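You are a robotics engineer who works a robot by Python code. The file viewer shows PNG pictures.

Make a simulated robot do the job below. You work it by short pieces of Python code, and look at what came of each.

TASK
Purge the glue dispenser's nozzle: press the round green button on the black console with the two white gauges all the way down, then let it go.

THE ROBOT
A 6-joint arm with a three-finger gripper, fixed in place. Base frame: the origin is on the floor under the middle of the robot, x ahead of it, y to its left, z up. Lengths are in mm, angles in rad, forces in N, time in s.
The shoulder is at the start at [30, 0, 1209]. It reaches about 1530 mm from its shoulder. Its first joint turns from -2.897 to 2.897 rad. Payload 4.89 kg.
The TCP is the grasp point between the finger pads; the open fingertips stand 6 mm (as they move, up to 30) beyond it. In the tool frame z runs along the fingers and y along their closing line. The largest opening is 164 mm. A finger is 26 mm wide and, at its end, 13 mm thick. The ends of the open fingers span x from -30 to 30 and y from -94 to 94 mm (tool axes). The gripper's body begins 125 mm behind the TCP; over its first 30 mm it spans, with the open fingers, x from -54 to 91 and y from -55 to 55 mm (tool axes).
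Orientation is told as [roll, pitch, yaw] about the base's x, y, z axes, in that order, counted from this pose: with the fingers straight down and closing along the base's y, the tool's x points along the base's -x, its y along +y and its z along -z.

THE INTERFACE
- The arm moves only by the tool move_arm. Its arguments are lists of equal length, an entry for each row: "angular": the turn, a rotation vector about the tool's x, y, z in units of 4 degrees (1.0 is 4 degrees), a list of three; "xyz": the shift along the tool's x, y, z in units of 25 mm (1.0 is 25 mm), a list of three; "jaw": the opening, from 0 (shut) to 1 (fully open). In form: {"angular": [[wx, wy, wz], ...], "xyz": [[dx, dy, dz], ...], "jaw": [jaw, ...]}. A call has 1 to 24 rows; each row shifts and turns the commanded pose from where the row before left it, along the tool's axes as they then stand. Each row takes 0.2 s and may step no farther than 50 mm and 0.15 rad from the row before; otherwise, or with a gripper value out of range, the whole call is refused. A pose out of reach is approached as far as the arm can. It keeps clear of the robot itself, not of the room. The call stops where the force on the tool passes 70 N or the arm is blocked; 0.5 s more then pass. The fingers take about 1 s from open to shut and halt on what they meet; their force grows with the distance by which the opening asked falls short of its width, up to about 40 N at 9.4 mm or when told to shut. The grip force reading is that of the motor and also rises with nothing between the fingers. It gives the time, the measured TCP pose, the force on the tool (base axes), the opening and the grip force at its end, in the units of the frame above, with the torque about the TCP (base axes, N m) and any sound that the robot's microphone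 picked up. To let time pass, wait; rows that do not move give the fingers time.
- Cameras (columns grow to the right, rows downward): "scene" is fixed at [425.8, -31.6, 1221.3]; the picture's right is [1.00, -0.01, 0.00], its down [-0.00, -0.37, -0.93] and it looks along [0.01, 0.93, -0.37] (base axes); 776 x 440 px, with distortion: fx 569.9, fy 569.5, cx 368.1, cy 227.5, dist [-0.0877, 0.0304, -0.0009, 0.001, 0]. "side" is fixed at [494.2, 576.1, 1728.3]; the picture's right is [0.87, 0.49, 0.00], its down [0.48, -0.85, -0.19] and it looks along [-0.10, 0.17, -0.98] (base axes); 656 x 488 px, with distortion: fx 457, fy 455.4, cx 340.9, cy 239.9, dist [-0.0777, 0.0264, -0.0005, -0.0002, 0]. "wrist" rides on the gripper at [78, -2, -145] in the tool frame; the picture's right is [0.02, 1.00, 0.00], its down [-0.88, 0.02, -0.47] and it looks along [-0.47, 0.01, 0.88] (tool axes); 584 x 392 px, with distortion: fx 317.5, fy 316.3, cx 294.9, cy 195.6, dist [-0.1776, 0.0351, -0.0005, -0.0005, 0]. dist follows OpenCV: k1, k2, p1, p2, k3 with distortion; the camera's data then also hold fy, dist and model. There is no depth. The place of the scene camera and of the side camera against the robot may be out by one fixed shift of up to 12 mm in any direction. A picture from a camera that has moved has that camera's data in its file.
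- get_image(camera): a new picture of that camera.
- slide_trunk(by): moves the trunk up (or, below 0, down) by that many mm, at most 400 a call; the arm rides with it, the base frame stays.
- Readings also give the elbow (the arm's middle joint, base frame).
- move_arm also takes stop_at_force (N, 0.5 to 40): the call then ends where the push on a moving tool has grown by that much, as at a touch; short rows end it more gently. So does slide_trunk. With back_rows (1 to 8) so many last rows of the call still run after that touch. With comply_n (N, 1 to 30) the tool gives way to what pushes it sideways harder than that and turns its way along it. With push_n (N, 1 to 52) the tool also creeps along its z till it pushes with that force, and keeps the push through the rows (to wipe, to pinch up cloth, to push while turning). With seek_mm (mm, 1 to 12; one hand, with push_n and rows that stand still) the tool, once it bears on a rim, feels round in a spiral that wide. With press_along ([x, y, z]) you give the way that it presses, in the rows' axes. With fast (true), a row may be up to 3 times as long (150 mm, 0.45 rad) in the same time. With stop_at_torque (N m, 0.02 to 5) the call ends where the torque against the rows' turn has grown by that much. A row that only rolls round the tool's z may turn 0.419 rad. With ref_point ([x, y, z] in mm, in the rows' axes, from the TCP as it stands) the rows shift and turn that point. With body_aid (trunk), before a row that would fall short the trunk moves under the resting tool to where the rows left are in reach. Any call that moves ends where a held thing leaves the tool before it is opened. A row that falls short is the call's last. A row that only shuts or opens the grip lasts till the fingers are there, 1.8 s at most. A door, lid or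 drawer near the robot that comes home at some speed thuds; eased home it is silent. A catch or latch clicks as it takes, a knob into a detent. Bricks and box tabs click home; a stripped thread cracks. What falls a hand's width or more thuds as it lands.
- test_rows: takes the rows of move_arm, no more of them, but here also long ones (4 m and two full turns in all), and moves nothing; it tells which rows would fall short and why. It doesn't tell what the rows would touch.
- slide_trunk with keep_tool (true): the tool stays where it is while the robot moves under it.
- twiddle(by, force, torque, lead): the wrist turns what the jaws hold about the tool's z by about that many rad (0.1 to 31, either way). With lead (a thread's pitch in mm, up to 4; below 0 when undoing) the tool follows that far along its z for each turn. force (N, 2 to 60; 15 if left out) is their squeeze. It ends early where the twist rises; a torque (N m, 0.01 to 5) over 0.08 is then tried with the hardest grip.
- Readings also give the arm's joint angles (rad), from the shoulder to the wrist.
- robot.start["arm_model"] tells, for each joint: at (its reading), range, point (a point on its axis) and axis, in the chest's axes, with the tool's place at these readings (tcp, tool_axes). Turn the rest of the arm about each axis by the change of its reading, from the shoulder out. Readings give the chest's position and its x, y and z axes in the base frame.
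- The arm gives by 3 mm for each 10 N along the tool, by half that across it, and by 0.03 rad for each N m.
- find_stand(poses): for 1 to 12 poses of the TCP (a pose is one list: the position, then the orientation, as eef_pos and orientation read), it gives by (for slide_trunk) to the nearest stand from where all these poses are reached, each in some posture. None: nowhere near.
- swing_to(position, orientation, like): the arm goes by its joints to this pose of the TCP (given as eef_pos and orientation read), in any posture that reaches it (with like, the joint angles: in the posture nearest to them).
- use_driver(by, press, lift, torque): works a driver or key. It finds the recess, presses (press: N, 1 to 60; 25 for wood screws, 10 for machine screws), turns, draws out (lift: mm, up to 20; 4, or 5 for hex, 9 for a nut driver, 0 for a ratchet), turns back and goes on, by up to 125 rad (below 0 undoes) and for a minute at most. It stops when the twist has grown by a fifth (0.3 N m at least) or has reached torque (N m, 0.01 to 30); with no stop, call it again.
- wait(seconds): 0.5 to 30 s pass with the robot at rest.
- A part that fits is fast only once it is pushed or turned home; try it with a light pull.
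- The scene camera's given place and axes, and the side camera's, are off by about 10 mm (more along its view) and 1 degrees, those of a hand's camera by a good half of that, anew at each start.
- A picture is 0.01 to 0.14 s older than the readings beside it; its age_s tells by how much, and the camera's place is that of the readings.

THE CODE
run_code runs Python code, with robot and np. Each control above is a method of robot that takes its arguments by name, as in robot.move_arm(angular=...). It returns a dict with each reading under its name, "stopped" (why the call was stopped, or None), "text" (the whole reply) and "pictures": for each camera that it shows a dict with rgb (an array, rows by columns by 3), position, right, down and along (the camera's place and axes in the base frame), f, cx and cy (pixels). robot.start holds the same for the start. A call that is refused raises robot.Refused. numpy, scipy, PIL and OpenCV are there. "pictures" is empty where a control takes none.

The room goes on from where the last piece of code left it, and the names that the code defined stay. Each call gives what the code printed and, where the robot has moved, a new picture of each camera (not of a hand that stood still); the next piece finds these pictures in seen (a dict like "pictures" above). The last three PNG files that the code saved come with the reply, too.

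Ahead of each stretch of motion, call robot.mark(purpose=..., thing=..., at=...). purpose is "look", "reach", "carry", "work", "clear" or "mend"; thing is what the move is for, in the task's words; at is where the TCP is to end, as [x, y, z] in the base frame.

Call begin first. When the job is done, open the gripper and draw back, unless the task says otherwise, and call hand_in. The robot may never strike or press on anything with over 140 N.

Request:
begin()

```text
The code runs in /workdir/runs/start0.
time_s: 0.0
eef_pos: [93.3, 867.8, 1056.8]
orientation: [-0.001, 0.001, 0.002]
ft_force: [-0.8, 0.0, 0.8]
torque: [0.02, -0.02, 0.01]
finger_gap: 163.9
finger_force: 0.1
joint angles: [-1.497, 0.614, 0.0, 2.241, -0.002, 1.573, 1.497]
elbow: [54.4, 341.3, 1694.7]
trunk travel left (down, up): [-256.0, 134.0]
chest position: [-0.5, -0.6, 1209.5]
chest axes: [[1.0, 0.0004, 0.0], [-0.0004, 1.0, 0.0], [0.0, 0.0, 1.0]]
at 0 s; pictures: scene, wrist, side
```

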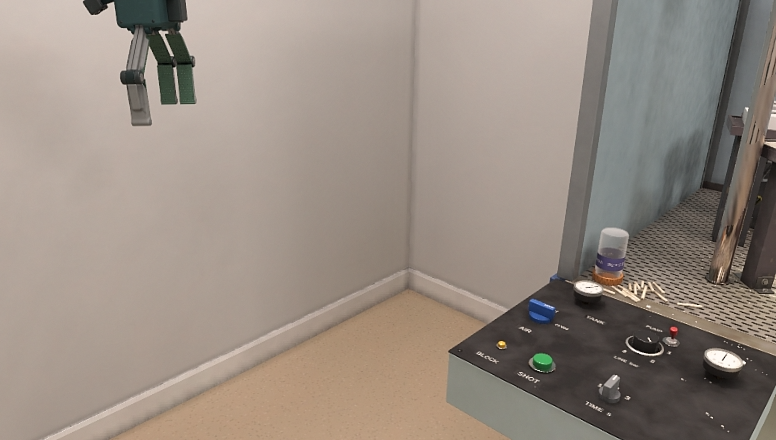

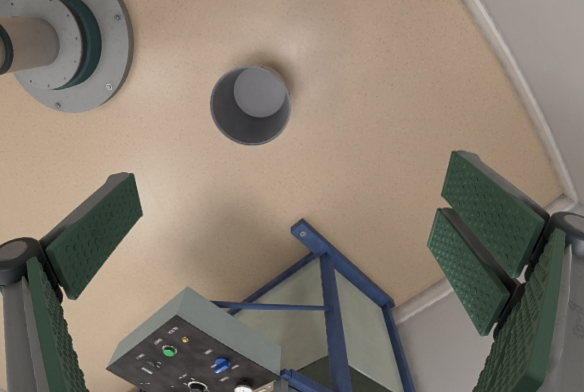

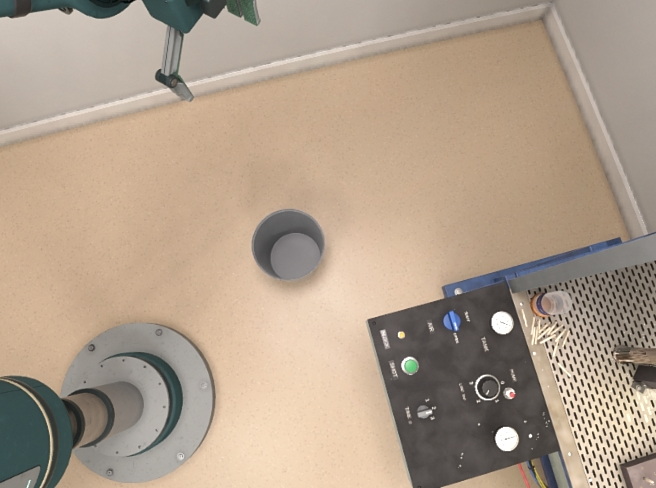

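```python
import cv2
from PIL import Image
S=robot.start
print({k:v for k,v in S.items() if k not in('pictures','text')})
P=S['pictures']
for c,p in P.items():
    print(c,{k:v for k,v in p.items() if k!='rgb'})
def crop(p,x0,y0,x1,y1,s,name):
    im=cv2.resize(p['rgb'][y0:y1,x0:x1],None,fx=s,fy=s,interpolation=cv2.INTER_CUBIC)
    Image.fromarray(im).save(name)
crop(P['scene'],430,220,776,440,4,'a.png')
crop(P['side'],350,260,590,488,5,'b.png')
crop(P['wrist'],90,270,310,392,5,'c.png')
```

```text
{'stopped': None, 'time_s': 0.0, 'eef_pos': [93.3, 867.8, 1056.8], 'orientation': [-0.001, 0.001, 0.002], 'ft_force': [-0.8, 0.0, 0.8], 'torque': [0.02, -0.02, 0.01], 'finger_gap': 163.9, 'finger_force': 0.1, 'joint angles': [-1.497, 0.614, 0.0, 2.241, -0.002, 1.573, 1.497], 'elbow': [54.4, 341.3, 1694.7], 'trunk travel left (down, up)': [-256.0, 134.0], 'chest position': [-0.5, -0.6, 1209.5], 'chest axes': [[1.0, 0.0004, 0.0], [-0.0004, 1.0, 0.0], [0.0, 0.0, 1.0]], 'arm_model': {'at': [-1.49819, 0.61436, 0.0, 2.2403, -0.00087, 1.57184, 1.49732], 'range': [[-2.86234, 2.86234], [-0.90757, 1.46608], [0.0, 0.0], [0.48869, 2.9147], [-2.86234, 2.86234], [-2.00713, 2.00713], [-3.00197, 3.00197]], 'point': [[30.0, 0.0, -178.0], [30.0, 0.0, 0.0], [37.4, 102.3, 145.3], [54.8, 340.9, 484.4], [85.9, 768.8, 144.8], [93.1, 868.5, 144.8], [93.2, 868.4, 79.8]], 'axis': [[0.0, 0.0, -1.0], [0.0, 0.0, 0.0], [0.0, 0.0, 0.0], [0.0, 0.0, 0.0], [0.0725, 0.9974, 0.0], [-0.9974, 0.0725, -0.0009], [0.0009, -0.0011, -1.0]], 'slides': [False, False, False, False, False, False, False], 'tcp': [93.4, 868.2, -152.2], 'tool_axes': [[-1.0, -0.0009, -0.0009], [-0.0009, 1.0, -0.0011], [0.0009, -0.0011, -1.0]]}}
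scene {'position': array([ 425.8,  -31.6, 1221.3]), 'right': array([ 1.    , -0.0072,  0.    ]), 'down': array([-0.0027, -0.3704, -0.9289]), 'along': array([ 0.0067,  0.9289, -0.3704]), 'f': 569.9, 'cx': 368.1, 'cy': 227.5, 'fy': 569.5, 'dist': array([-0.0877,  0.0304, -0.0009,  0.001 ,  0.    ]), 'model': 'radial', 'age_s': 0.102}
wrist {'position': array([  14.9,  868. , 1200.8]), 'right': array([-2.410e-02,  9.997e-01, -7.000e-04]), 'down': array([0.8807, 0.0216, 0.4731]), 'along': array([ 0.473 ,  0.0108, -0.881 ]), 'f': 317.5, 'cx': 294.9, 'cy': 195.6, 'fy': 316.3, 'dist': array([-0.1776,  0.0351, -0.0005, -0.0005,  0.    ]), 'model': 'radial', 'age_s': 0.042}
side {'position': array([ 494.2,  576.1, 1728.3]), 'right': array([0.8716, 0.4903, 0.    ]), 'down': array([ 0.481, -0.855, -0.194]), 'along': array([-0.0951,  0.1691, -0.981 ]), 'f': 457.0, 'cx': 340.9, 'cy': 239.9, 'fy': 455.4, 'dist': array([-0.0777,  0.0264, -0.0005, -0.0002,  0.    ]), 'model': 'radial', 'age_s': 0.092}
at 0 s; pictures: a.png, b.png, c.png
```

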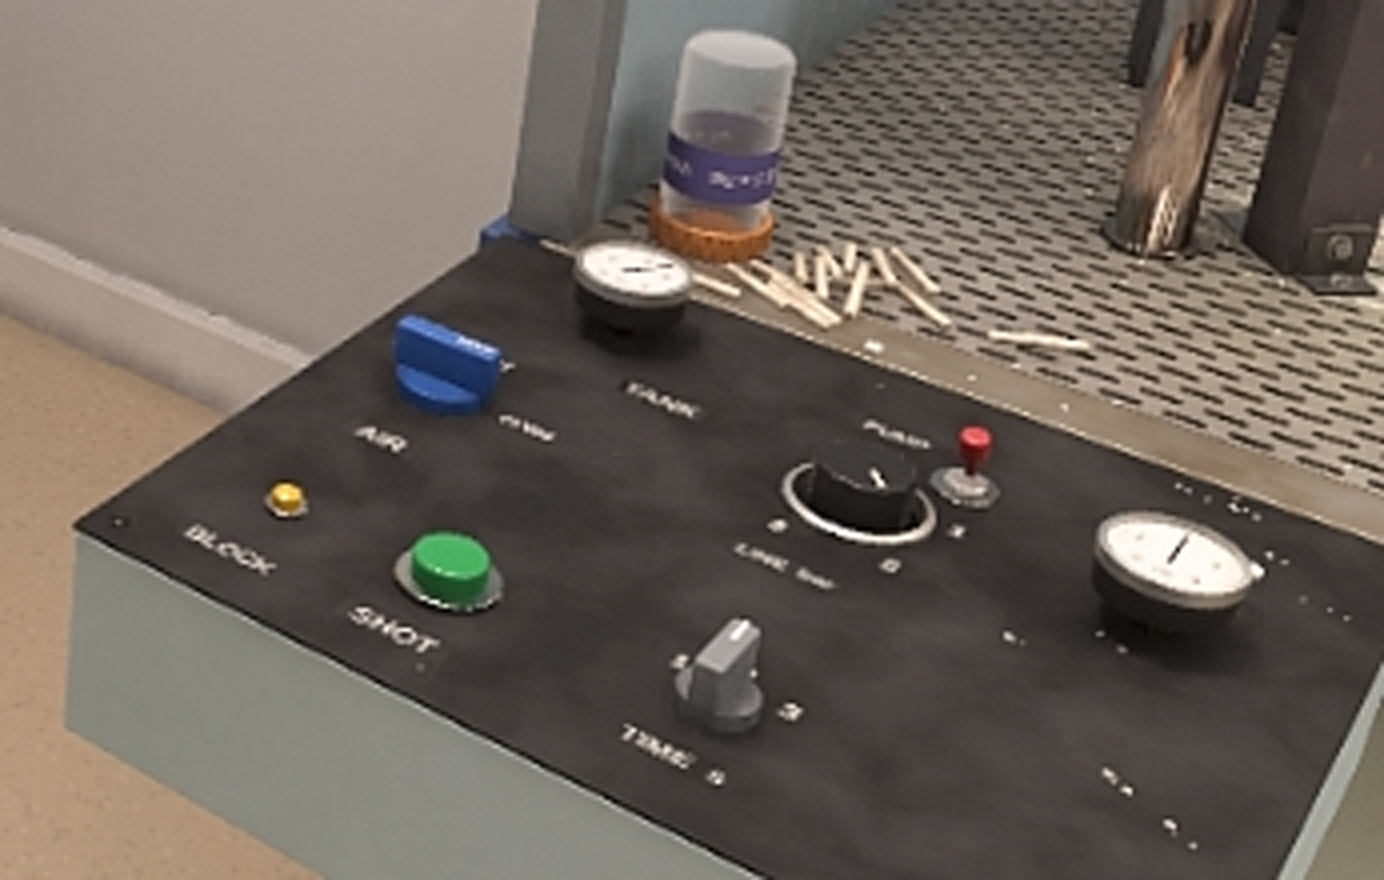

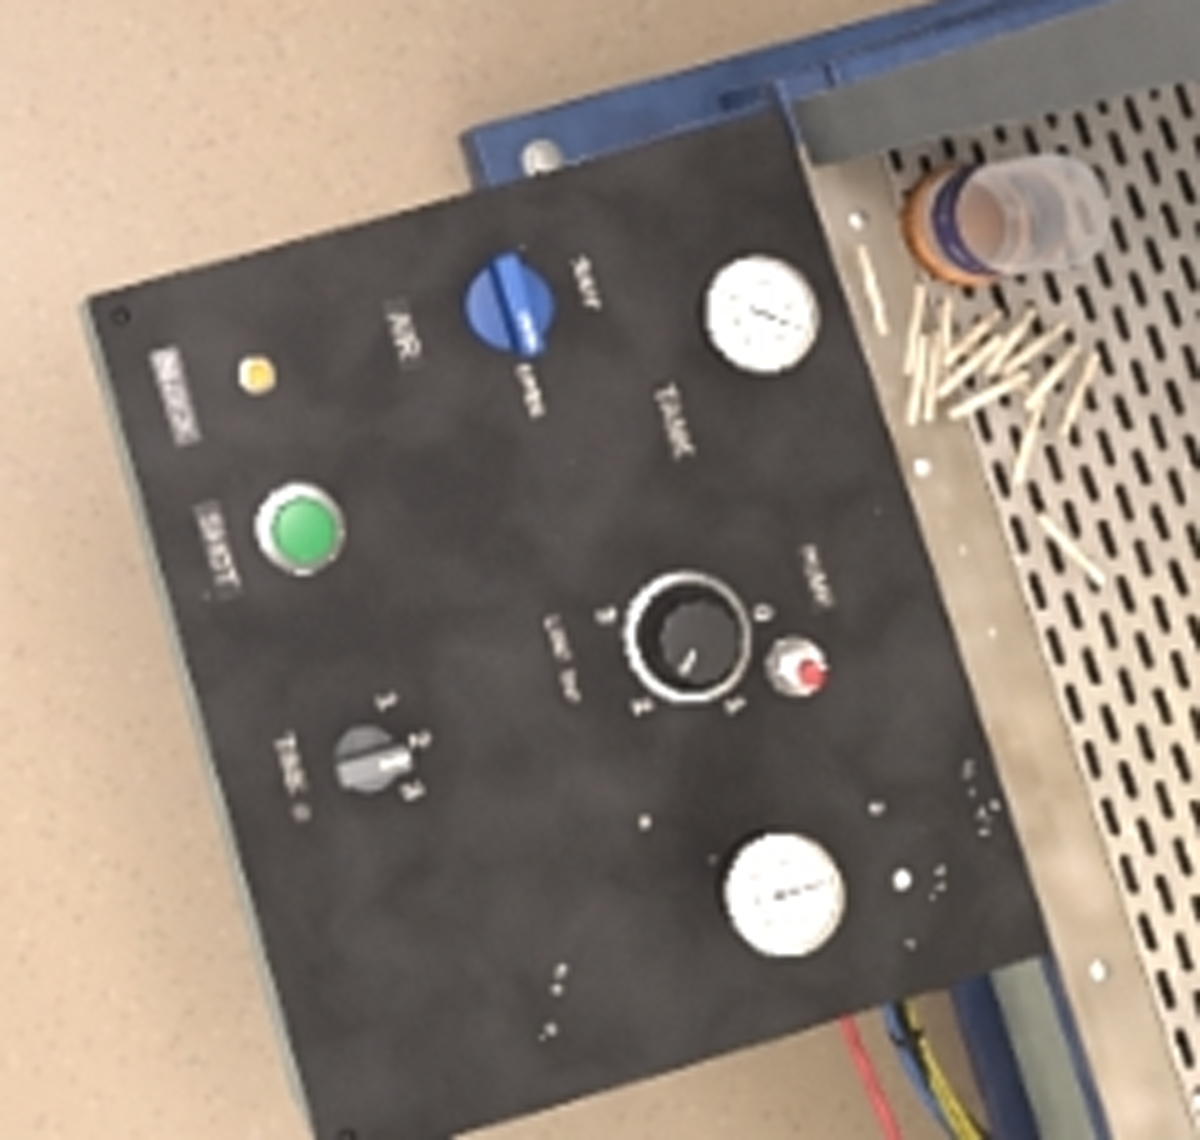

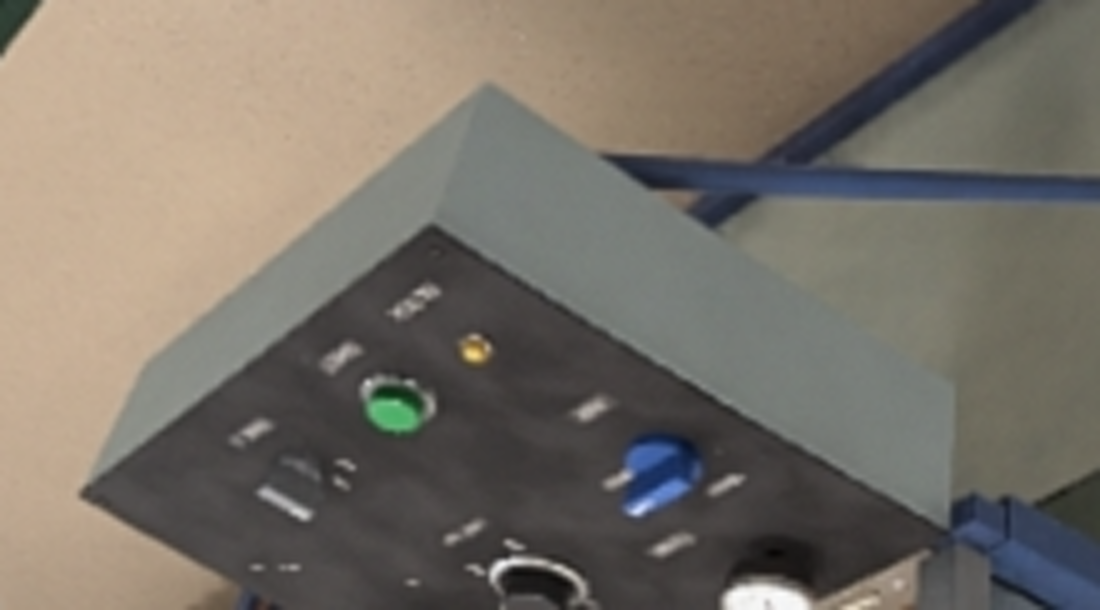

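```python
from scipy.spatial.transform import Rotation as Rot
def ray(p,uv):
    K=np.array([[p['f'],0,p['cx']],[0,p.get('fy',p['f']),p['cy']],[0,0,1]])
    n=cv2.undistortPointsIter(np.array([[uv]],float),K,np.array(p['dist']),None,None,(3,100,1e-9))[0,0]
    d=n[0]*np.array(p['right'])+n[1]*np.array(p['down'])+np.array(p['along'])
    return np.array(p['position'],float),d/np.linalg.norm(d)
def proj(p,X):
    K=np.array([[p['f'],0,p['cx']],[0,p.get('fy',p['f']),p['cy']],[0,0,1]])
    R=np.array([p['right'],p['down'],p['along']])
    Xc=(np.atleast_2d(X)-p['position'])@R.T
    return cv2.projectPoints(Xc.astype(float),np.zeros(3),np.zeros(3),K,np.array(p['dist']))[0][:,0]
def tri(rs):
    A=sum(np.eye(3)-np.outer(d,d) for o,d in rs); b=sum((np.eye(3)-np.outer(d,d))@o for o,d in rs)
    X=np.linalg.solve(A,b)
    return X,[round(float(np.linalg.norm(np.cross(X-o,d))),1) for o,d in rs]
sc=lambda x,y:(430+(x+.5)/4-.5,220+(y+.5)/4-.5)
sd=lambda x,y:(350+(x+.5)/5-.5,260+(y+.5)/5-.5)
wr=lambda x,y:(90+(x+.5)/5-.5,270+(y+.5)/5-.5)
pts={'green':dict(scene=sc(451,556),side=sd(304,530),wrist=wr(394,413)),
'yellow':dict(scene=sc(287,493),side=sd(258,375),wrist=wr(475,351)),
'corner':dict(scene=sc(75,526),side=sd(90,299),wrist=wr(435,226)),
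'corner2':dict(scene=sc(505,237),side=sd(780,98),wrist=wr(948,530)),
'gauge1':dict(scene=sc(634,268),side=sd(762,313)),
'gauge2':dict(scene=sc(1175,556),side=sd(785,894)),
'time':dict(scene=sc(740,630),side=sd(395,761),wrist=wr(300,513)),
'SHOT':dict(scene=sc(394,629),side=sd(218,549),wrist=wr(341,357)),
'AIR':dict(scene=sc(382,438),side=sd(402,335),wrist=wr(591,408)),
'TANK':dict(scene=sc(664,400),side=sd(674,423),wrist=wr(671,545)),
'TIMES':dict(scene=sc(672,754),side=sd(291,776),wrist=wr(252,432)),
'LINE':dict(scene=sc(785,566),side=sd(563,658),wrist=wr(465,532)),
}
X={}
for k,v in pts.items():
    X[k],e=tri([ray(P[c],uv) for c,uv in v.items()])
    print(k,X[k].round(1),e, tri([ray(P[c],v[c]) for c in('scene','side')])[0].round(1))
Q=np.array([X[k] for k in('corner','corner2','SHOT','AIR','TANK','TIMES','LINE')])
u,s,vt=np.linalg.svd(Q-Q.mean(0));print(s,vt[2])
```

```text
green [655.6 588.6 783.4] [5.4, 7.8, 6.2] [652.8 581.1 793.3]
yellow [611.  634.5 778. ] [6.2, 8.0, 6.3] [609.  626.4 788.5]
corner [536.7 628.6 769.9] [5.9, 8.4, 6.2] [535.6 620.5 780.2]
corner2 [752.7 843.3 770. ] [7.5, 6.3, 5.0] [750.1 834.7 779.5]
gauge1 [770.9 744.7 811.4] [2.5, 2.5] [770.9 744.7 811.4]
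gauge2 [876.9 549.3 809.7] [1.0, 1.0] [876.9 549.3 809.7]
time [726.5 527.7 797.8] [4.3, 8.1, 6.8] [722.3 520.5 807.1]
SHOT [631.  565.  772.3] [5.6, 8.2, 6.3] [628.4 557.6 782.4]
AIR [656.4 678.6 772.2] [6.3, 8.3, 6.6] [653.7 669.5 783. ]
TANK [771.5 701.9 772.7] [5.8, 8.5, 7.0] [767.  692.  783.6]
TIMES [699.  501.1 773. ] [4.7, 8.6, 7.0] [694.9 493.9 783.3]
LINE [773.8 595.2 772.5] [4.9, 8.2, 6.8] [769.1 587.  782.6]
[286.60743994 192.83687934   1.61655939] [ 0.00966903 -0.00914866 -0.9999114 ]
at 0 s; pictures: none, as the robot has not moved
```

```python
R0=np.diag([-1.,1,-1])
def Rof(r): return Rot.from_euler('xyz',r['orientation']).as_matrix()@R0
def rows_for(r,path,jaws):
    R=Rof(r); p=np.array(r['eef_pos'],float); xyz=[]
    for q in path:
        xyz.append((R.T@(q-p)/25).tolist()); p=q
    return dict(angular=[[0,0,0]]*len(xyz),xyz=xyz,jaw=[float(j) for j in jaws])
def show(r): print({k:v for k,v in r.items() if k not in('pictures','text','arm_model')})
p0=np.array(S['eef_pos']); p2=np.array([652.,591,915]); p1=np.array([560.,637,1020])
n=20
t=np.linspace(0,1,401)[:,None]; C=(1-t)**2*p0+2*t*(1-t)*p1+t**2*p2
L=np.r_[0,np.cumsum(np.linalg.norm(np.diff(C,axis=0),axis=1))]
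v=np.minimum(1,np.minimum((np.arange(n)+.7)/4.5,(n-np.arange(n)-.3)/5.5)); s=np.cumsum(v)/v.sum()*L[-1]
path=np.stack([np.interp(s,L,C[:,i]) for i in range(3)],1)
rows=rows_for(S,path,np.linspace(1,0.3,n+1)[1:])
print(np.linalg.norm(rows['xyz'],axis=1).max()*25)
T=robot.test_rows(**rows); print(T['text'])
```

```text
42.03813478709568
every row is in reach
at 0 s; pictures: scene, wrist, side
```

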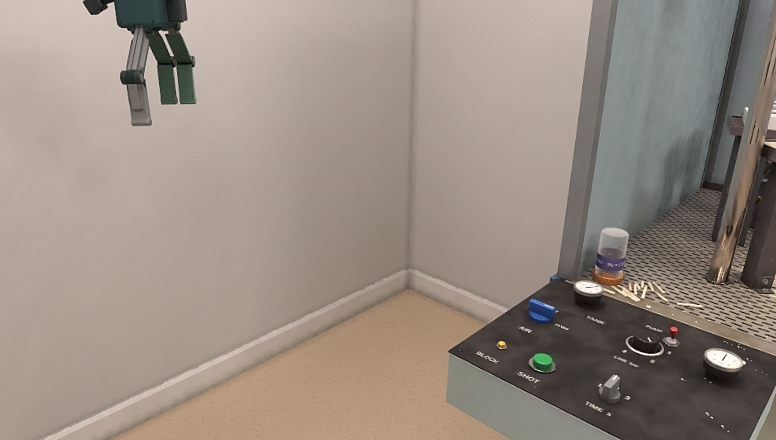

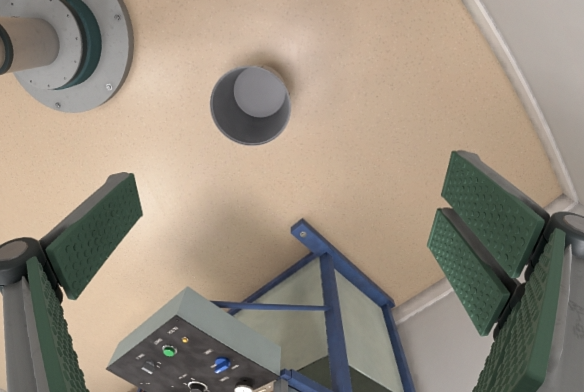

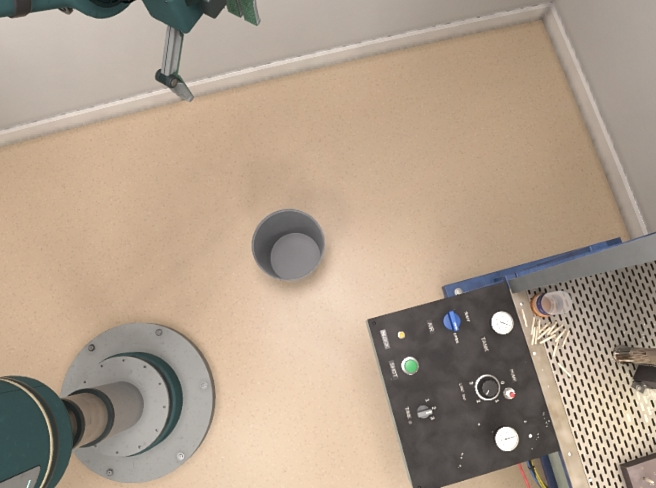

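```python
robot.mark(purpose="reach",thing="round green button",at=p2.tolist())
r1=robot.move_arm(**rows); show(r1)
```

```text
{'stopped': None, 'time_s': 4.4, 'eef_pos': [652.5, 589.7, 916.6], 'orientation': [0.003, -0.001, 0.0], 'ft_force': [0.4, 0.7, -0.6], 'torque': [0.01, 0.02, -0.03], 'finger_gap': 48.5, 'finger_force': 0.0, 'joint angles': [-0.757, 0.764, 0.0, 2.456, 0.003, 1.569, 0.756], 'elbow': [329.9, 280.7, 1635.3], "joints allow a turn about the tool's z of": [2.094, -3.665], 'trunk travel left (down, up)': [-256.0, 134.0], 'chest position': [-0.4, -0.7, 1209.5], 'chest axes': [[1.0, 0.0, -0.0001], [0.0, 1.0, 0.0001], [0.0001, -0.0001, 1.0]]}
at 4 s; pictures: scene, wrist, side
```

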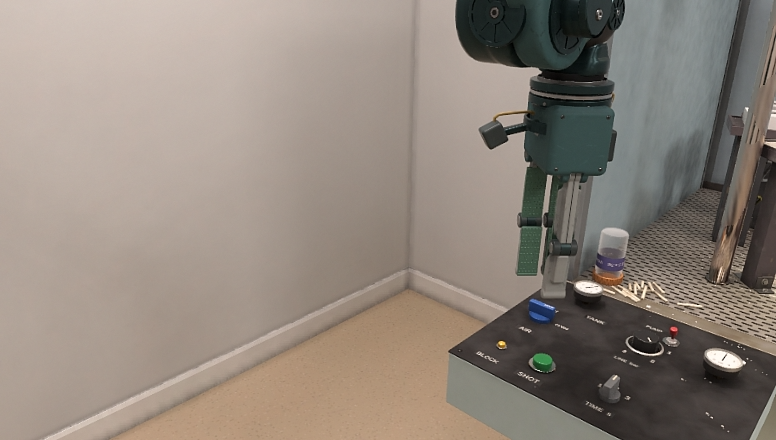

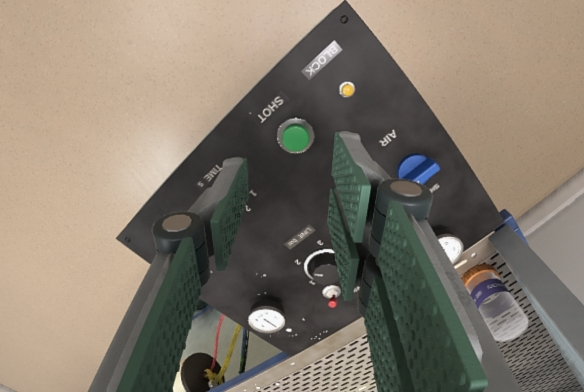

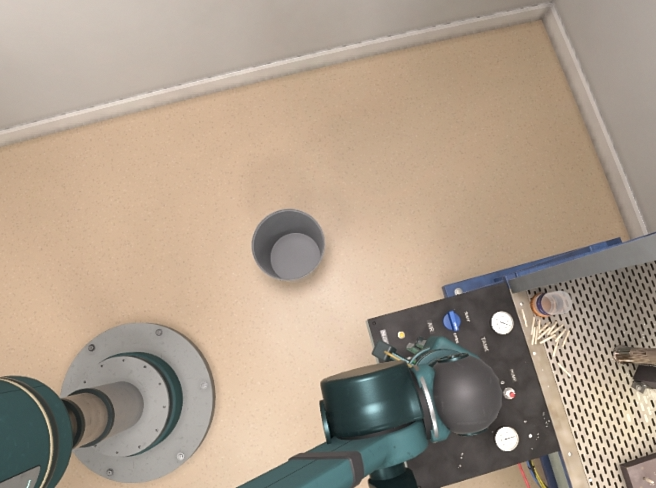

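```python
W1=seen['wrist']; SC1=seen['scene']
print({k:v for k,v in W1.items() if k!='rgb'})
def green(p,box):
    x0,y0,x1,y1=box
    im=p['rgb'][y0:y1,x0:x1].astype(int)
    m=(im[...,1]-im[...,0]>40)&(im[...,1]>100)
    ys,xs=np.nonzero(m); return xs.mean()+x0,ys.mean()+y0,xs.min()+x0,xs.max()+x0,ys.min()+y0,ys.max()+y0
g=green(W1,(270,110,320,160));print(g)
crop(W1,200,60,400,210,6,'a.png')
crop(SC1,480,200,640,400,5,'b.png')
print(tri([ray(W1,g[:2]),ray(P['wrist'],pts['green']['wrist'])]))
print(tri([ray(W1,g[:2]),ray(P['scene'],pts['green']['scene'])]))
print(tri([ray(W1,g[:2])]+[ray(P[c],uv) for c,uv in pts['green'].items()]))
o,d=ray(W1,g[:2])
for z in(770,780,790): print(o+d*(z-o[2])/d[2])
R=Rof(r1);p=np.array(r1['eef_pos'])
for zz in (6,20,30):
    tp=np.array([[13,-24.25,zz],[-13,-24.25,zz],[30,24.25,zz],[4,24.25,zz],[-30,24.25,zz]])@R.T+p
    print(zz,proj(W1,tp).round(1).tolist(),proj(SC1,tp).round(1).tolist())
```

```text
{'position': array([ 573.9,  586.9, 1060.5]), 'right': array([-0.0223,  0.9997,  0.0027]), 'down': array([0.881 , 0.0183, 0.4729]), 'along': array([ 0.4727,  0.0129, -0.8811]), 'f': 317.5, 'cx': 294.9, 'cy': 195.6, 'fy': 316.3, 'dist': array([-0.1776,  0.0351, -0.0005, -0.0005,  0.    ]), 'model': 'radial', 'age_s': 0.016}
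(np.float64(295.07992565055764), np.float64(138.01115241635688), np.int64(282), np.int64(308), np.int64(126), np.int64(150))
(array([666.11934277, 589.7626337 , 773.63050089]), [0.2, 0.2])
(array([660.46621347, 589.94115793, 787.31759027]), [1.3, 1.3])
(array([657.73040451, 588.92895059, 783.29134322]), [5.2, 4.1, 9.3, 5.9])
[667.37420006 589.94278542 770.        ]
[664.15649954 589.83804237 780.        ]
[660.93879903 589.73329933 790.        ]
6 [[249.7, 169.5], [251.8, 212.5], [346.6, 140.1], [342.0, 186.9], [336.5, 238.9]] [[544.4, 283.8], [565.9, 283.6], [520.1, 266.1], [540.3, 266.0], [566.6, 265.8]]
20 [[252.9, 159.5], [254.6, 200.3], [342.8, 131.9], [338.8, 175.9], [334.0, 225.7]] [[543.0, 294.2], [564.3, 293.9], [518.9, 276.0], [539.1, 275.9], [565.2, 275.6]]
30 [[255.0, 153.1], [256.4, 192.5], [340.3, 126.8], [336.8, 169.0], [332.3, 217.2]] [[542.1, 301.5], [563.2, 301.2], [518.2, 283.0], [538.2, 282.8], [564.2, 282.6]]
at 4 s; pictures: a.png, b.png
```

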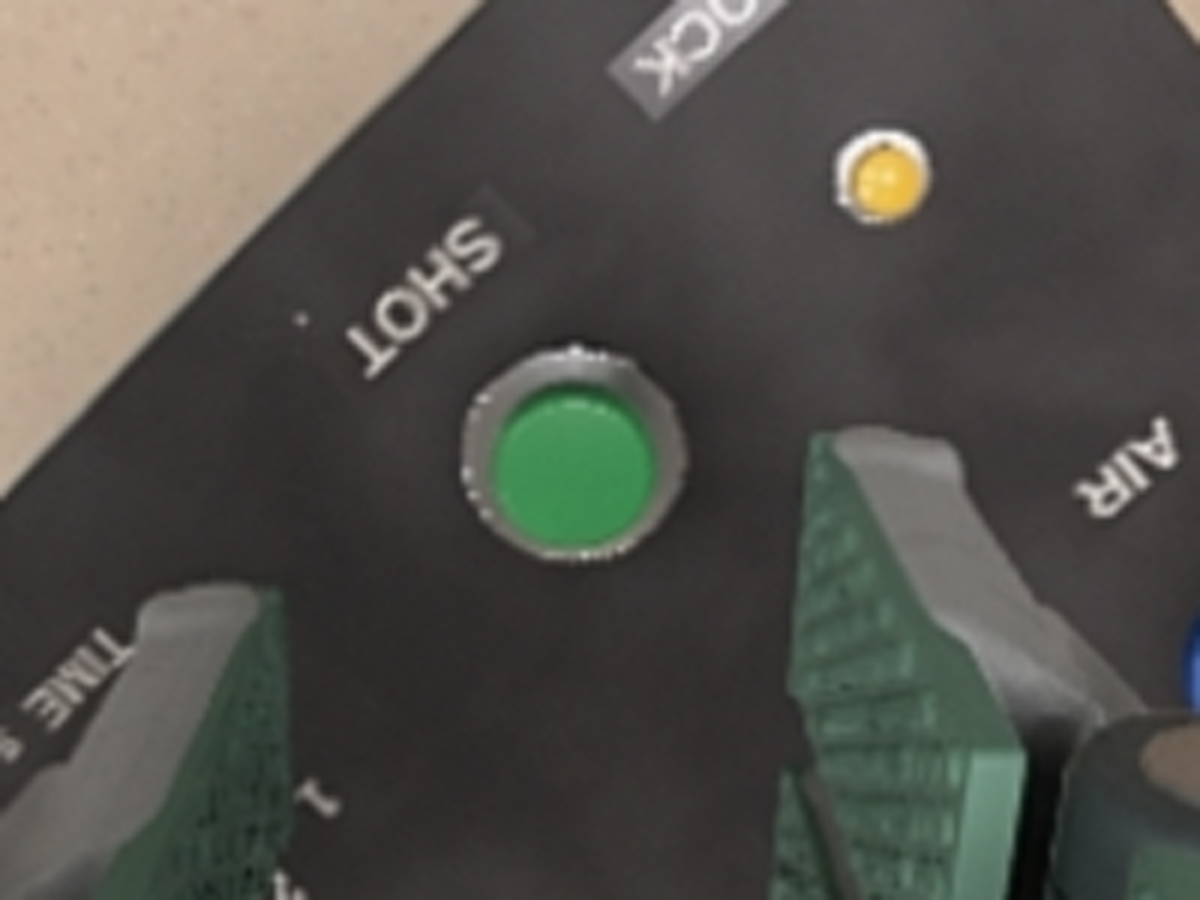

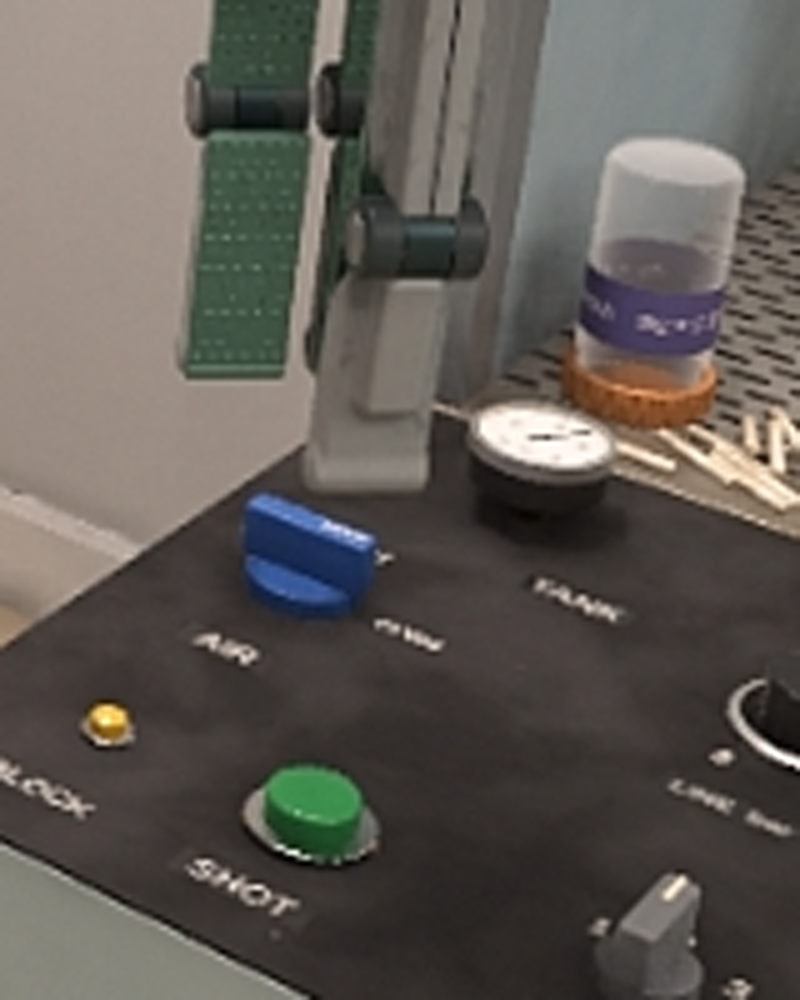

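```python
from scipy.optimize import least_squares
w1=lambda x,y:(200+(x+.5)/6-.5,60+(y+.5)/6-.5)
s1=lambda x,y:(480+(x+.5)/5-.5,200+(y+.5)/5-.5)
cams={'scene':P['scene'],'side':P['side'],'wrist':P['wrist'],'w1':W1}
grp={'scene':0,'side':1,'wrist':2,'w1':2,'w2':2}
pts['green']['w1']=w1(574,471); pts['yellow']['w1']=w1(888,184); pts['SHOT']['w1']=w1(424,297); pts['AIR']['w1']=w1(1132,470)
pts['corner']['w1']=(345.3,0.5); pts['gauge2']['w1']=(266.5,320); pts['LINE']['w1']=(298.5,238)
Rs=Rof(S); ps=np.array(S['eef_pos']); R1=Rof(r1); pp1=np.array(r1['eef_pos'])
# (camera, pose, tool xy, index of tip length, pixel)
fin=[('w1',(R1,pp1),(13,-24.25),0,w1(281,590)),('w1',(R1,pp1),(30,24.25),0,w1(812,433)),
('scene',(R1,pp1),(30,24.25),0,s1(186,378)),('scene',(R1,pp1),(4,24.25),0,s1(284,378)),
('wrist',(Rs,ps),(13,-82),1,(133.5,173.5)),('wrist',(Rs,ps),(-13,-82),1,(142.5,214)),
('wrist',(Rs,ps),(30,82),1,(452,151)),('wrist',(Rs,ps),(-30,82),1,(427,244)),
('scene',(Rs,ps),(30,82),1,(161,104)),('scene',(Rs,ps),(-30,82),1,(196,103.5))]
def adj(p,e):
    R=np.array([p['right'],p['down'],p['along']]).T
    q=dict(p); R2=R@Rot.from_rotvec(e[3:]).as_matrix()
    q['position']=p['position']+R@e[:3]; q['right'],q['down'],q['along']=R2.T
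    return q
names=list(pts)
def res(x):
    E=x[:18].reshape(3,6); tz=x[18:21]; Y=x[21:].reshape(-1,3)
    cc={c:adj(p,E[grp[c]]) for c,p in cams.items()}
    o=[]
    for i,k in enumerate(names):
        for c,uv in pts[k].items(): o+=list((proj(cc[c],Y[i])[0]-uv)/0.6)
    for c,(R,p),xy,j,uv in fin: o+=list((proj(cc[c],R@np.array([*xy,tz[j]])+p)[0]-uv)/1.5)
    o+=list((E/np.array([[10]*3+[.017]*3,[10]*3+[.017]*3,[5]*3+[.009]*3])).ravel())
    o+=[(tz[0]-20)/8,(tz[1]-6)/1,(tz[2]-tz[0])/3]
    return np.array(o)
x0=np.r_[np.zeros(18),20,6,20,np.array([X[k] for k in names]).ravel()]
sol=least_squares(res,x0,loss='soft_l1',x_scale='jac')
np.set_printoptions(suppress=True,precision=3)
print(sol.x[:18].reshape(3,6),sol.x[18:21],sol.cost)
for k,y in zip(names,sol.x[21:].reshape(-1,3)): print(k,y.round(1))
print(np.sqrt(np.diag(np.linalg.inv(sol.jac.T@sol.jac)))[18:24]); print(res(sol.x).round(1))
```

```text
[[  4.783   3.139 -13.442  -0.008  -0.009  -0.005]
 [  6.978  -3.246   1.513  -0.002   0.006  -0.008]
 [  1.926  -3.612   2.523  -0.003  -0.001   0.   ]] [29.006  5.757 29.006] 13.550312894117532
green [664.5 591.8 772.6]
yellow [619.4 637.9 767.2]
corner [543.3 631.7 758.2]
corner2 [762.  850.2 759.8]
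gauge1 [784.3 760.  792.4]
gauge2 [896.1 560.8 790.3]
time [737.3 530.2 787.3]
SHOT [640.2 567.8 760.8]
AIR [664.9 683.1 761.5]
TANK [781.6 706.9 762.8]
TIMES [709.9 503.  761.6]
LINE [785.2 598.5 762.5]
[1.99  1.021 3.6   0.886 0.964 2.559]
[-0.1  0.  -0.4 -0.1  0.2  0.  -0.   0.2  0.5  0.3 -0.  -0.  -0.1  0.6
  0.2 -0.4  0.4 -0.2 -0.3 -0.6 -0.3 -0.4 -0.1  0.1 -0.5  0.1 -0.1  1.7
  1.3  0.5  0.4 -0.  -0.4 -0.4 -0.2  0.4 -0.2 -0.3  0.   0.7 -0.1 -0.2
  0.1  0.3  0.  -0.5 -0.3 -0.1  0.3  0.1  0.3 -0.1 -0.2  0.1 -0.1  0.1
  0.3 -0.4 -0.1  0.2 -0.1 -0.   0.1  0.1  0.2 -0.4 -0.5 -0.  -0.2 -0.1
  0.5  0.4 -0.1 -0.4  0.5 -0.3  0.2  0.5 -0.3  0.1  0.3 -0.9  3.1  0.3
  2.1 -0.1 -0.   0.   0.1 -0.  -0.5 -0.1  0.1  0.7 -1.1 -1.2 -1.   0.4
 -0.1 -0.1 -1.1  0.   0.5  0.3 -1.3 -0.5 -0.5 -0.3  0.7 -0.3  0.2 -0.1
  0.4 -0.5  0.4 -0.7  0.5 -0.4 -0.1  0.   1.1 -0.2  0. ]
at 4 s; pictures: none, as the robot has not moved
```

```python
tgt=np.array([664.,592.5,825])
s=np.cumsum([1,1.8,2.2,2.2,2,1.6,1.1,.5]); s/=s[-1]
path=pp1+s[:,None]*(tgt-pp1)
robot.mark(purpose="reach",thing="round green button",at=tgt.tolist())
r2=robot.move_arm(**rows_for(r1,path,[.2,.1,0,0,0,0,0,0])); show(r2)
crop(r2['pictures']['wrist'],200,80,400,230,6,'a.png')
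crop(r2['pictures']['scene'],480,270,640,400,6,'b.png')
```

```text
{'stopped': None, 'time_s': 6.3, 'eef_pos': [664.6, 594.2, 824.9], 'orientation': [-0.001, 0.0, 0.001], 'ft_force': [0.7, 0.2, -0.1], 'torque': [-0.05, 0.01, -0.03], 'finger_gap': 0.2, 'finger_force': 29.1, 'joint angles': [-0.754, 0.902, 0.0, 2.553, 0.0, 1.573, 0.752], 'elbow': [370.3, 317.1, 1575.1], "joints allow a turn about the tool's z of": [2.269, -3.665], 'trunk travel left (down, up)': [-256.0, 134.0], 'chest position': [-0.3, -0.4, 1209.5], 'chest axes': [[1.0, 0.0, -0.0002], [0.0, 1.0, -0.0001], [0.0002, 0.0001, 1.0]]}
Traceback (most recent call last):
  File "code7", line 7, in <module>
    crop(r2['pictures']['wrist'],200,80,400,230,6,'a.png')
         ~~~~~~~~~~~~~~^^^^^^^^^
KeyError: 'wrist'
at 6 s; pictures: scene, wrist, side
```

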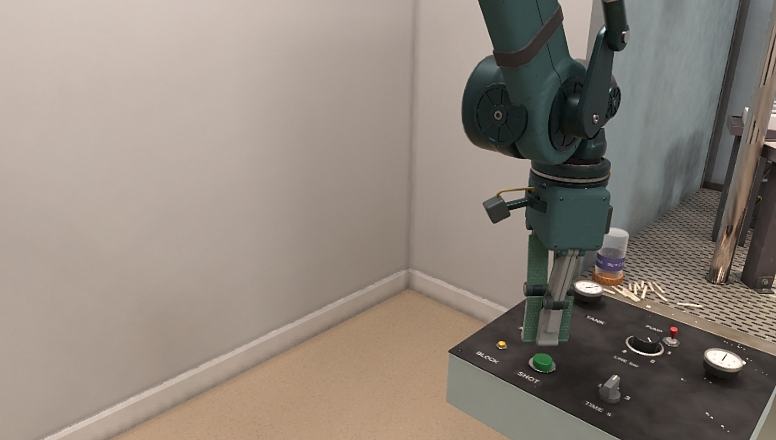

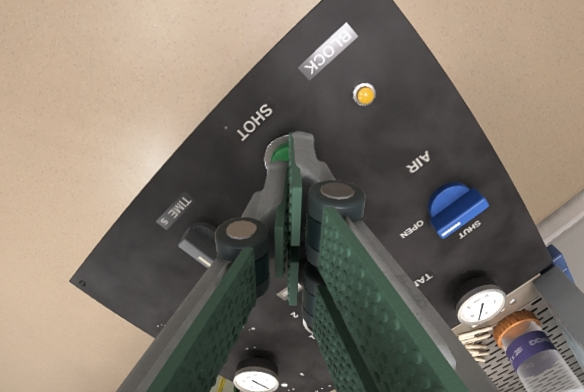

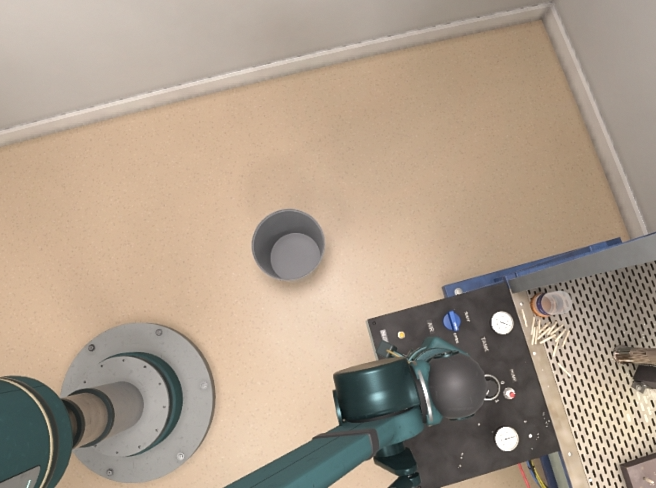

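```python
W2=seen['wrist'];SC2=seen['scene']
crop(W2,200,70,400,220,6,'a.png')
crop(SC2,480,270,640,400,6,'b.png')
```

```text
at 6 s; pictures: a.png, b.png
```

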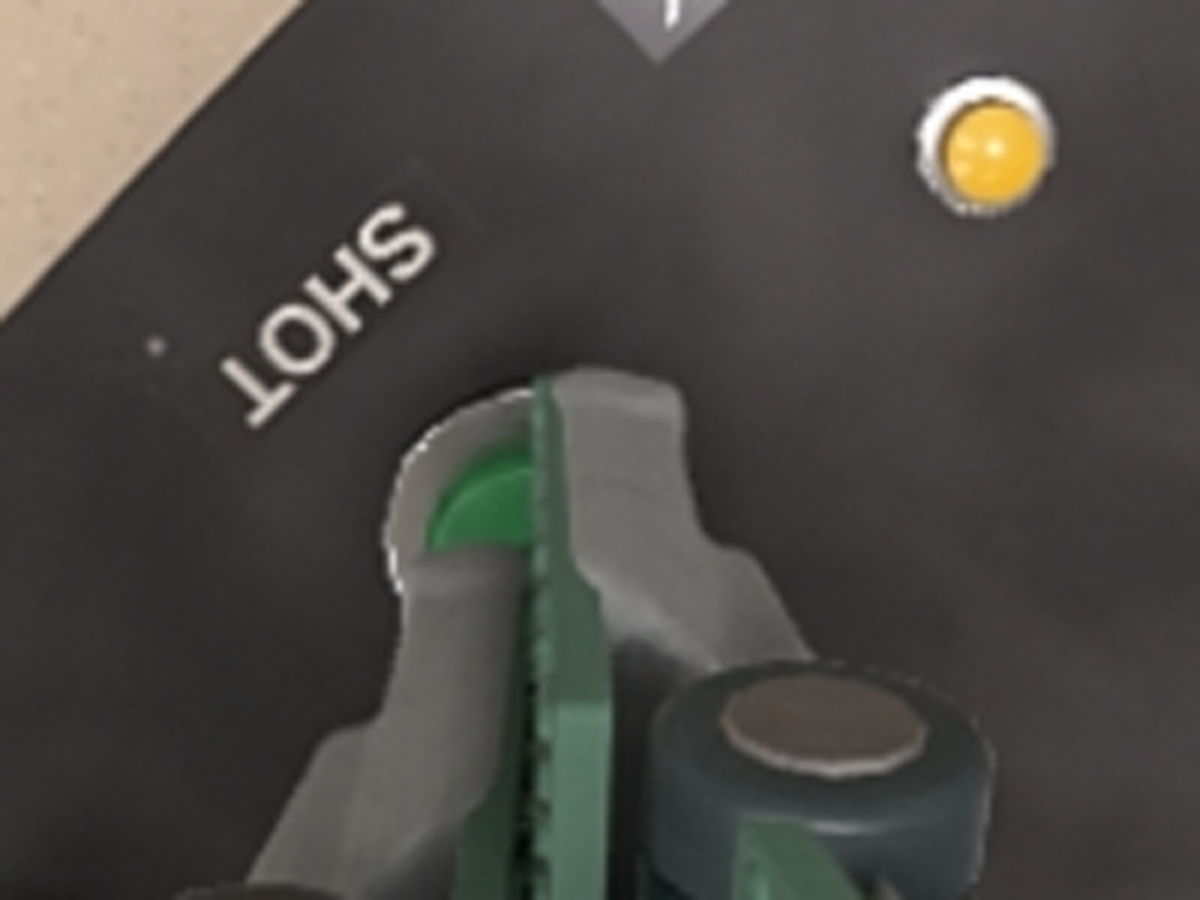

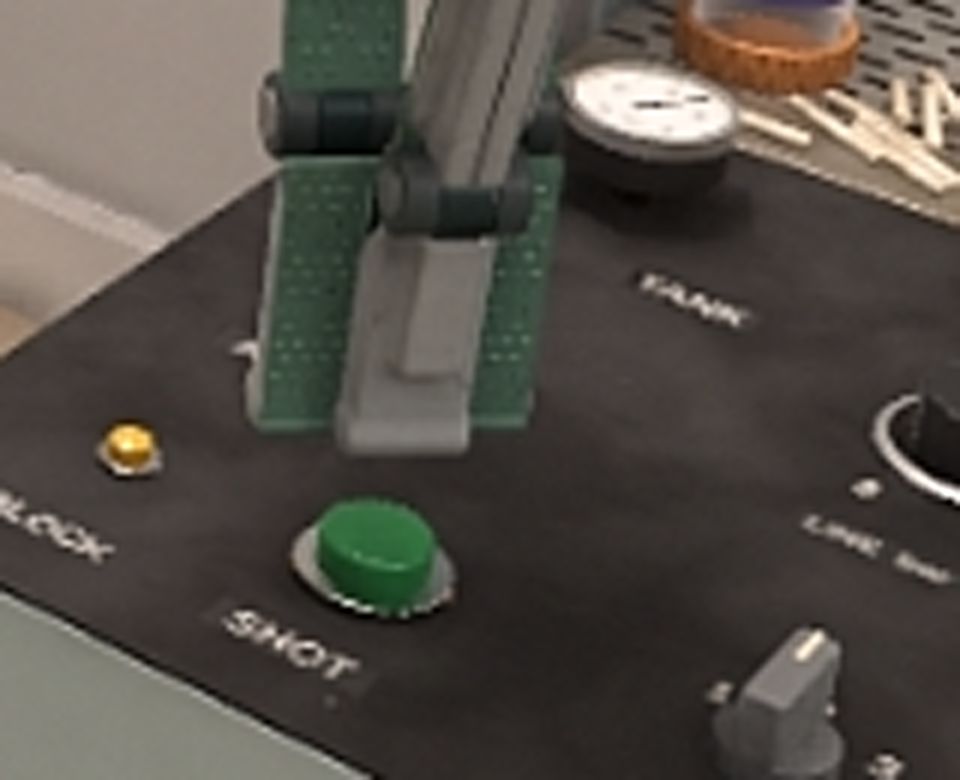

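```python
pp2=np.array(r2['eef_pos'])
dz=np.cumsum([4,5,4,3,2.5]+[2]*4+[1.5]*10)
path=np.array([[664.3+(pp2[0]-664.3)*max(0,1-d/13),592.8+(pp2[1]-592.8)*max(0,1-d/13),pp2[2]-d] for d in dz])
robot.mark(purpose="work",thing="round green button",at=[664.3,592.8,796])
r3=robot.move_arm(**rows_for(r2,path,[0]*len(path)),stop_at_force=15); print(r3['text'])
a=robot.get_image(camera='scene')['pictures']['scene']; b=robot.get_image(camera='wrist')['pictures']['wrist']
crop(b,200,70,400,220,6,'a.png'); crop(a,480,270,640,400,6,'b.png')
```

```text
time_s: 10.2
eef_pos: [663.5, 592.8, 795.5]
orientation: [-0.001, 0.0, 0.001]
ft_force: [-1.0, -0.2, 2.9]
torque: [0.0, 0.0, -0.03]
finger_gap: 0.2
finger_force: 29.2
joint angles: [-0.752, 0.942, 0.0, 2.587, 0.0, 1.573, 0.75]
elbow: [378.8, 329.1, 1556.7]
joints allow a turn about the tool's z of: [2.269, -3.665]
trunk travel left (down, up): [-256.0, 134.0]
chest position: [-0.6, -0.7, 1209.5]
chest axes: [[1.0, 0.0, 0.0001], [0.0, 1.0, 0.0001], [-0.0001, -0.0001, 1.0]]
heard: click
stopped in row 17: the force on the tool changed by as much as was asked; the commanded pose now lies on the row's line, as far along as the tool got
at 10 s; pictures: scene, wrist, side, a.png, b.png
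```

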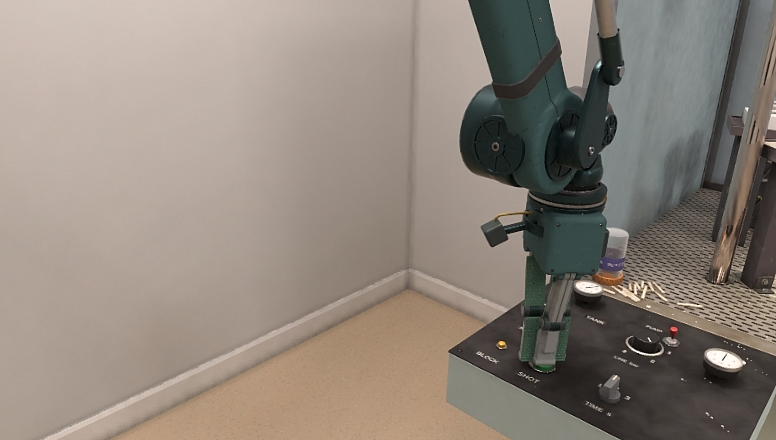

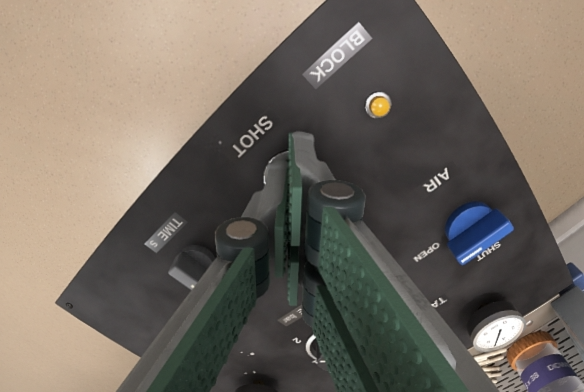

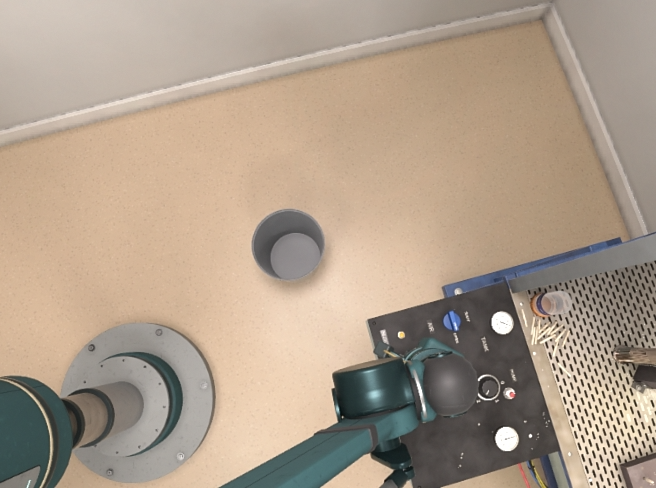

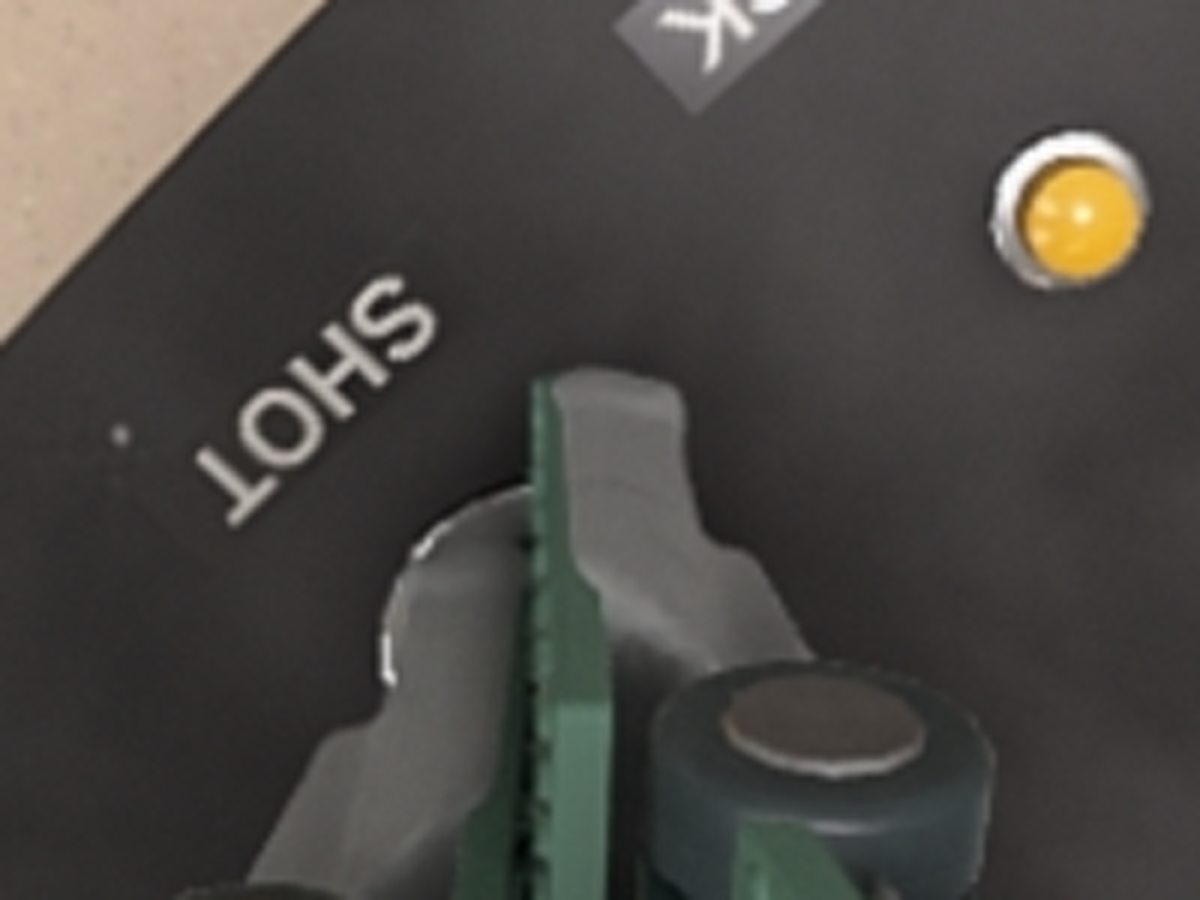

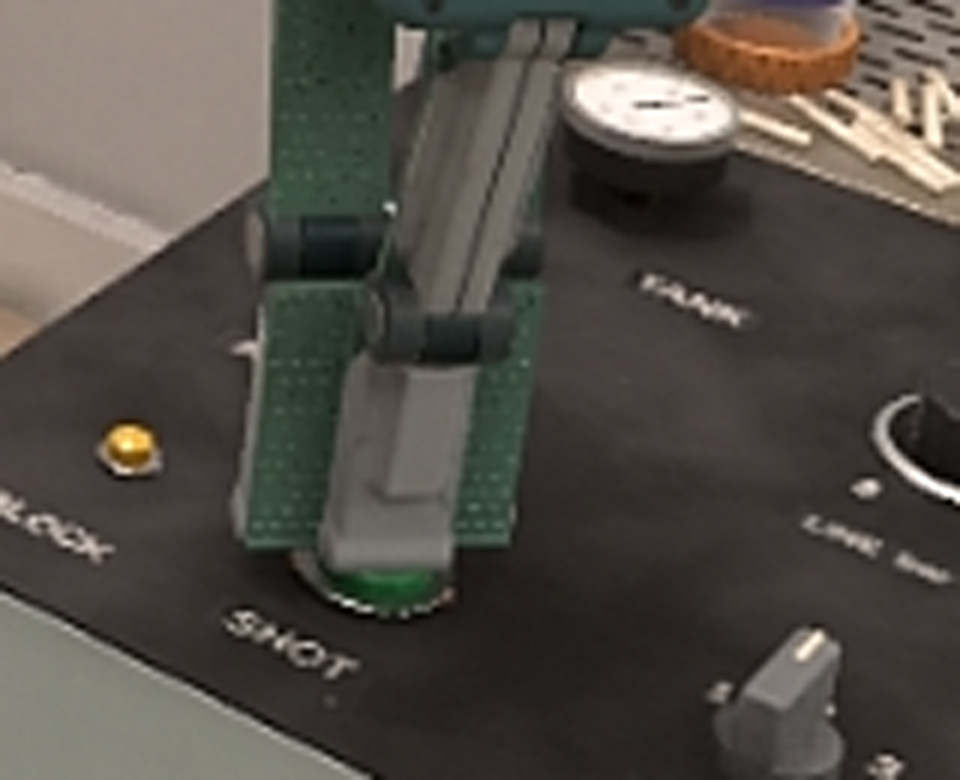

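```python
pp3=np.array(r3['eef_pos'])
dz=np.cumsum([5,11,18,23,25,23,18,12,5])
path=pp3+dz[:,None]*np.array([0,0,1.])
robot.mark(purpose="clear",thing="round green button",at=path[-1].tolist())
r4=robot.move_arm(**rows_for(r3,path,[0,0,0,.2,.4,.6,.8,1,1])); print(r4['text'])
a=robot.get_image(camera='scene')['pictures']['scene']
crop(a,430,220,776,440,4,'a.png')
```

```text
time_s: 12.3
eef_pos: [663.9, 589.8, 933.3]
orientation: [0.001, 0.0, 0.001]
ft_force: [-0.4, 0.7, 0.4]
torque: [0.03, 0.0, -0.02]
finger_gap: 164.1
finger_force: 0.0
joint angles: [-0.752, 0.754, 0.0, 2.419, 0.0, 1.571, 0.75]
elbow: [325.1, 277.9, 1637.6]
joints allow a turn about the tool's z of: [2.269, -3.665]
trunk travel left (down, up): [-256.0, 134.0]
chest position: [-0.4, -0.6, 1209.5]
chest axes: [[1.0, 0.0, -0.0001], [0.0, 1.0, 0.0], [0.0001, 0.0, 1.0]]
at 12 s; pictures: scene, wrist, side, a.png
```

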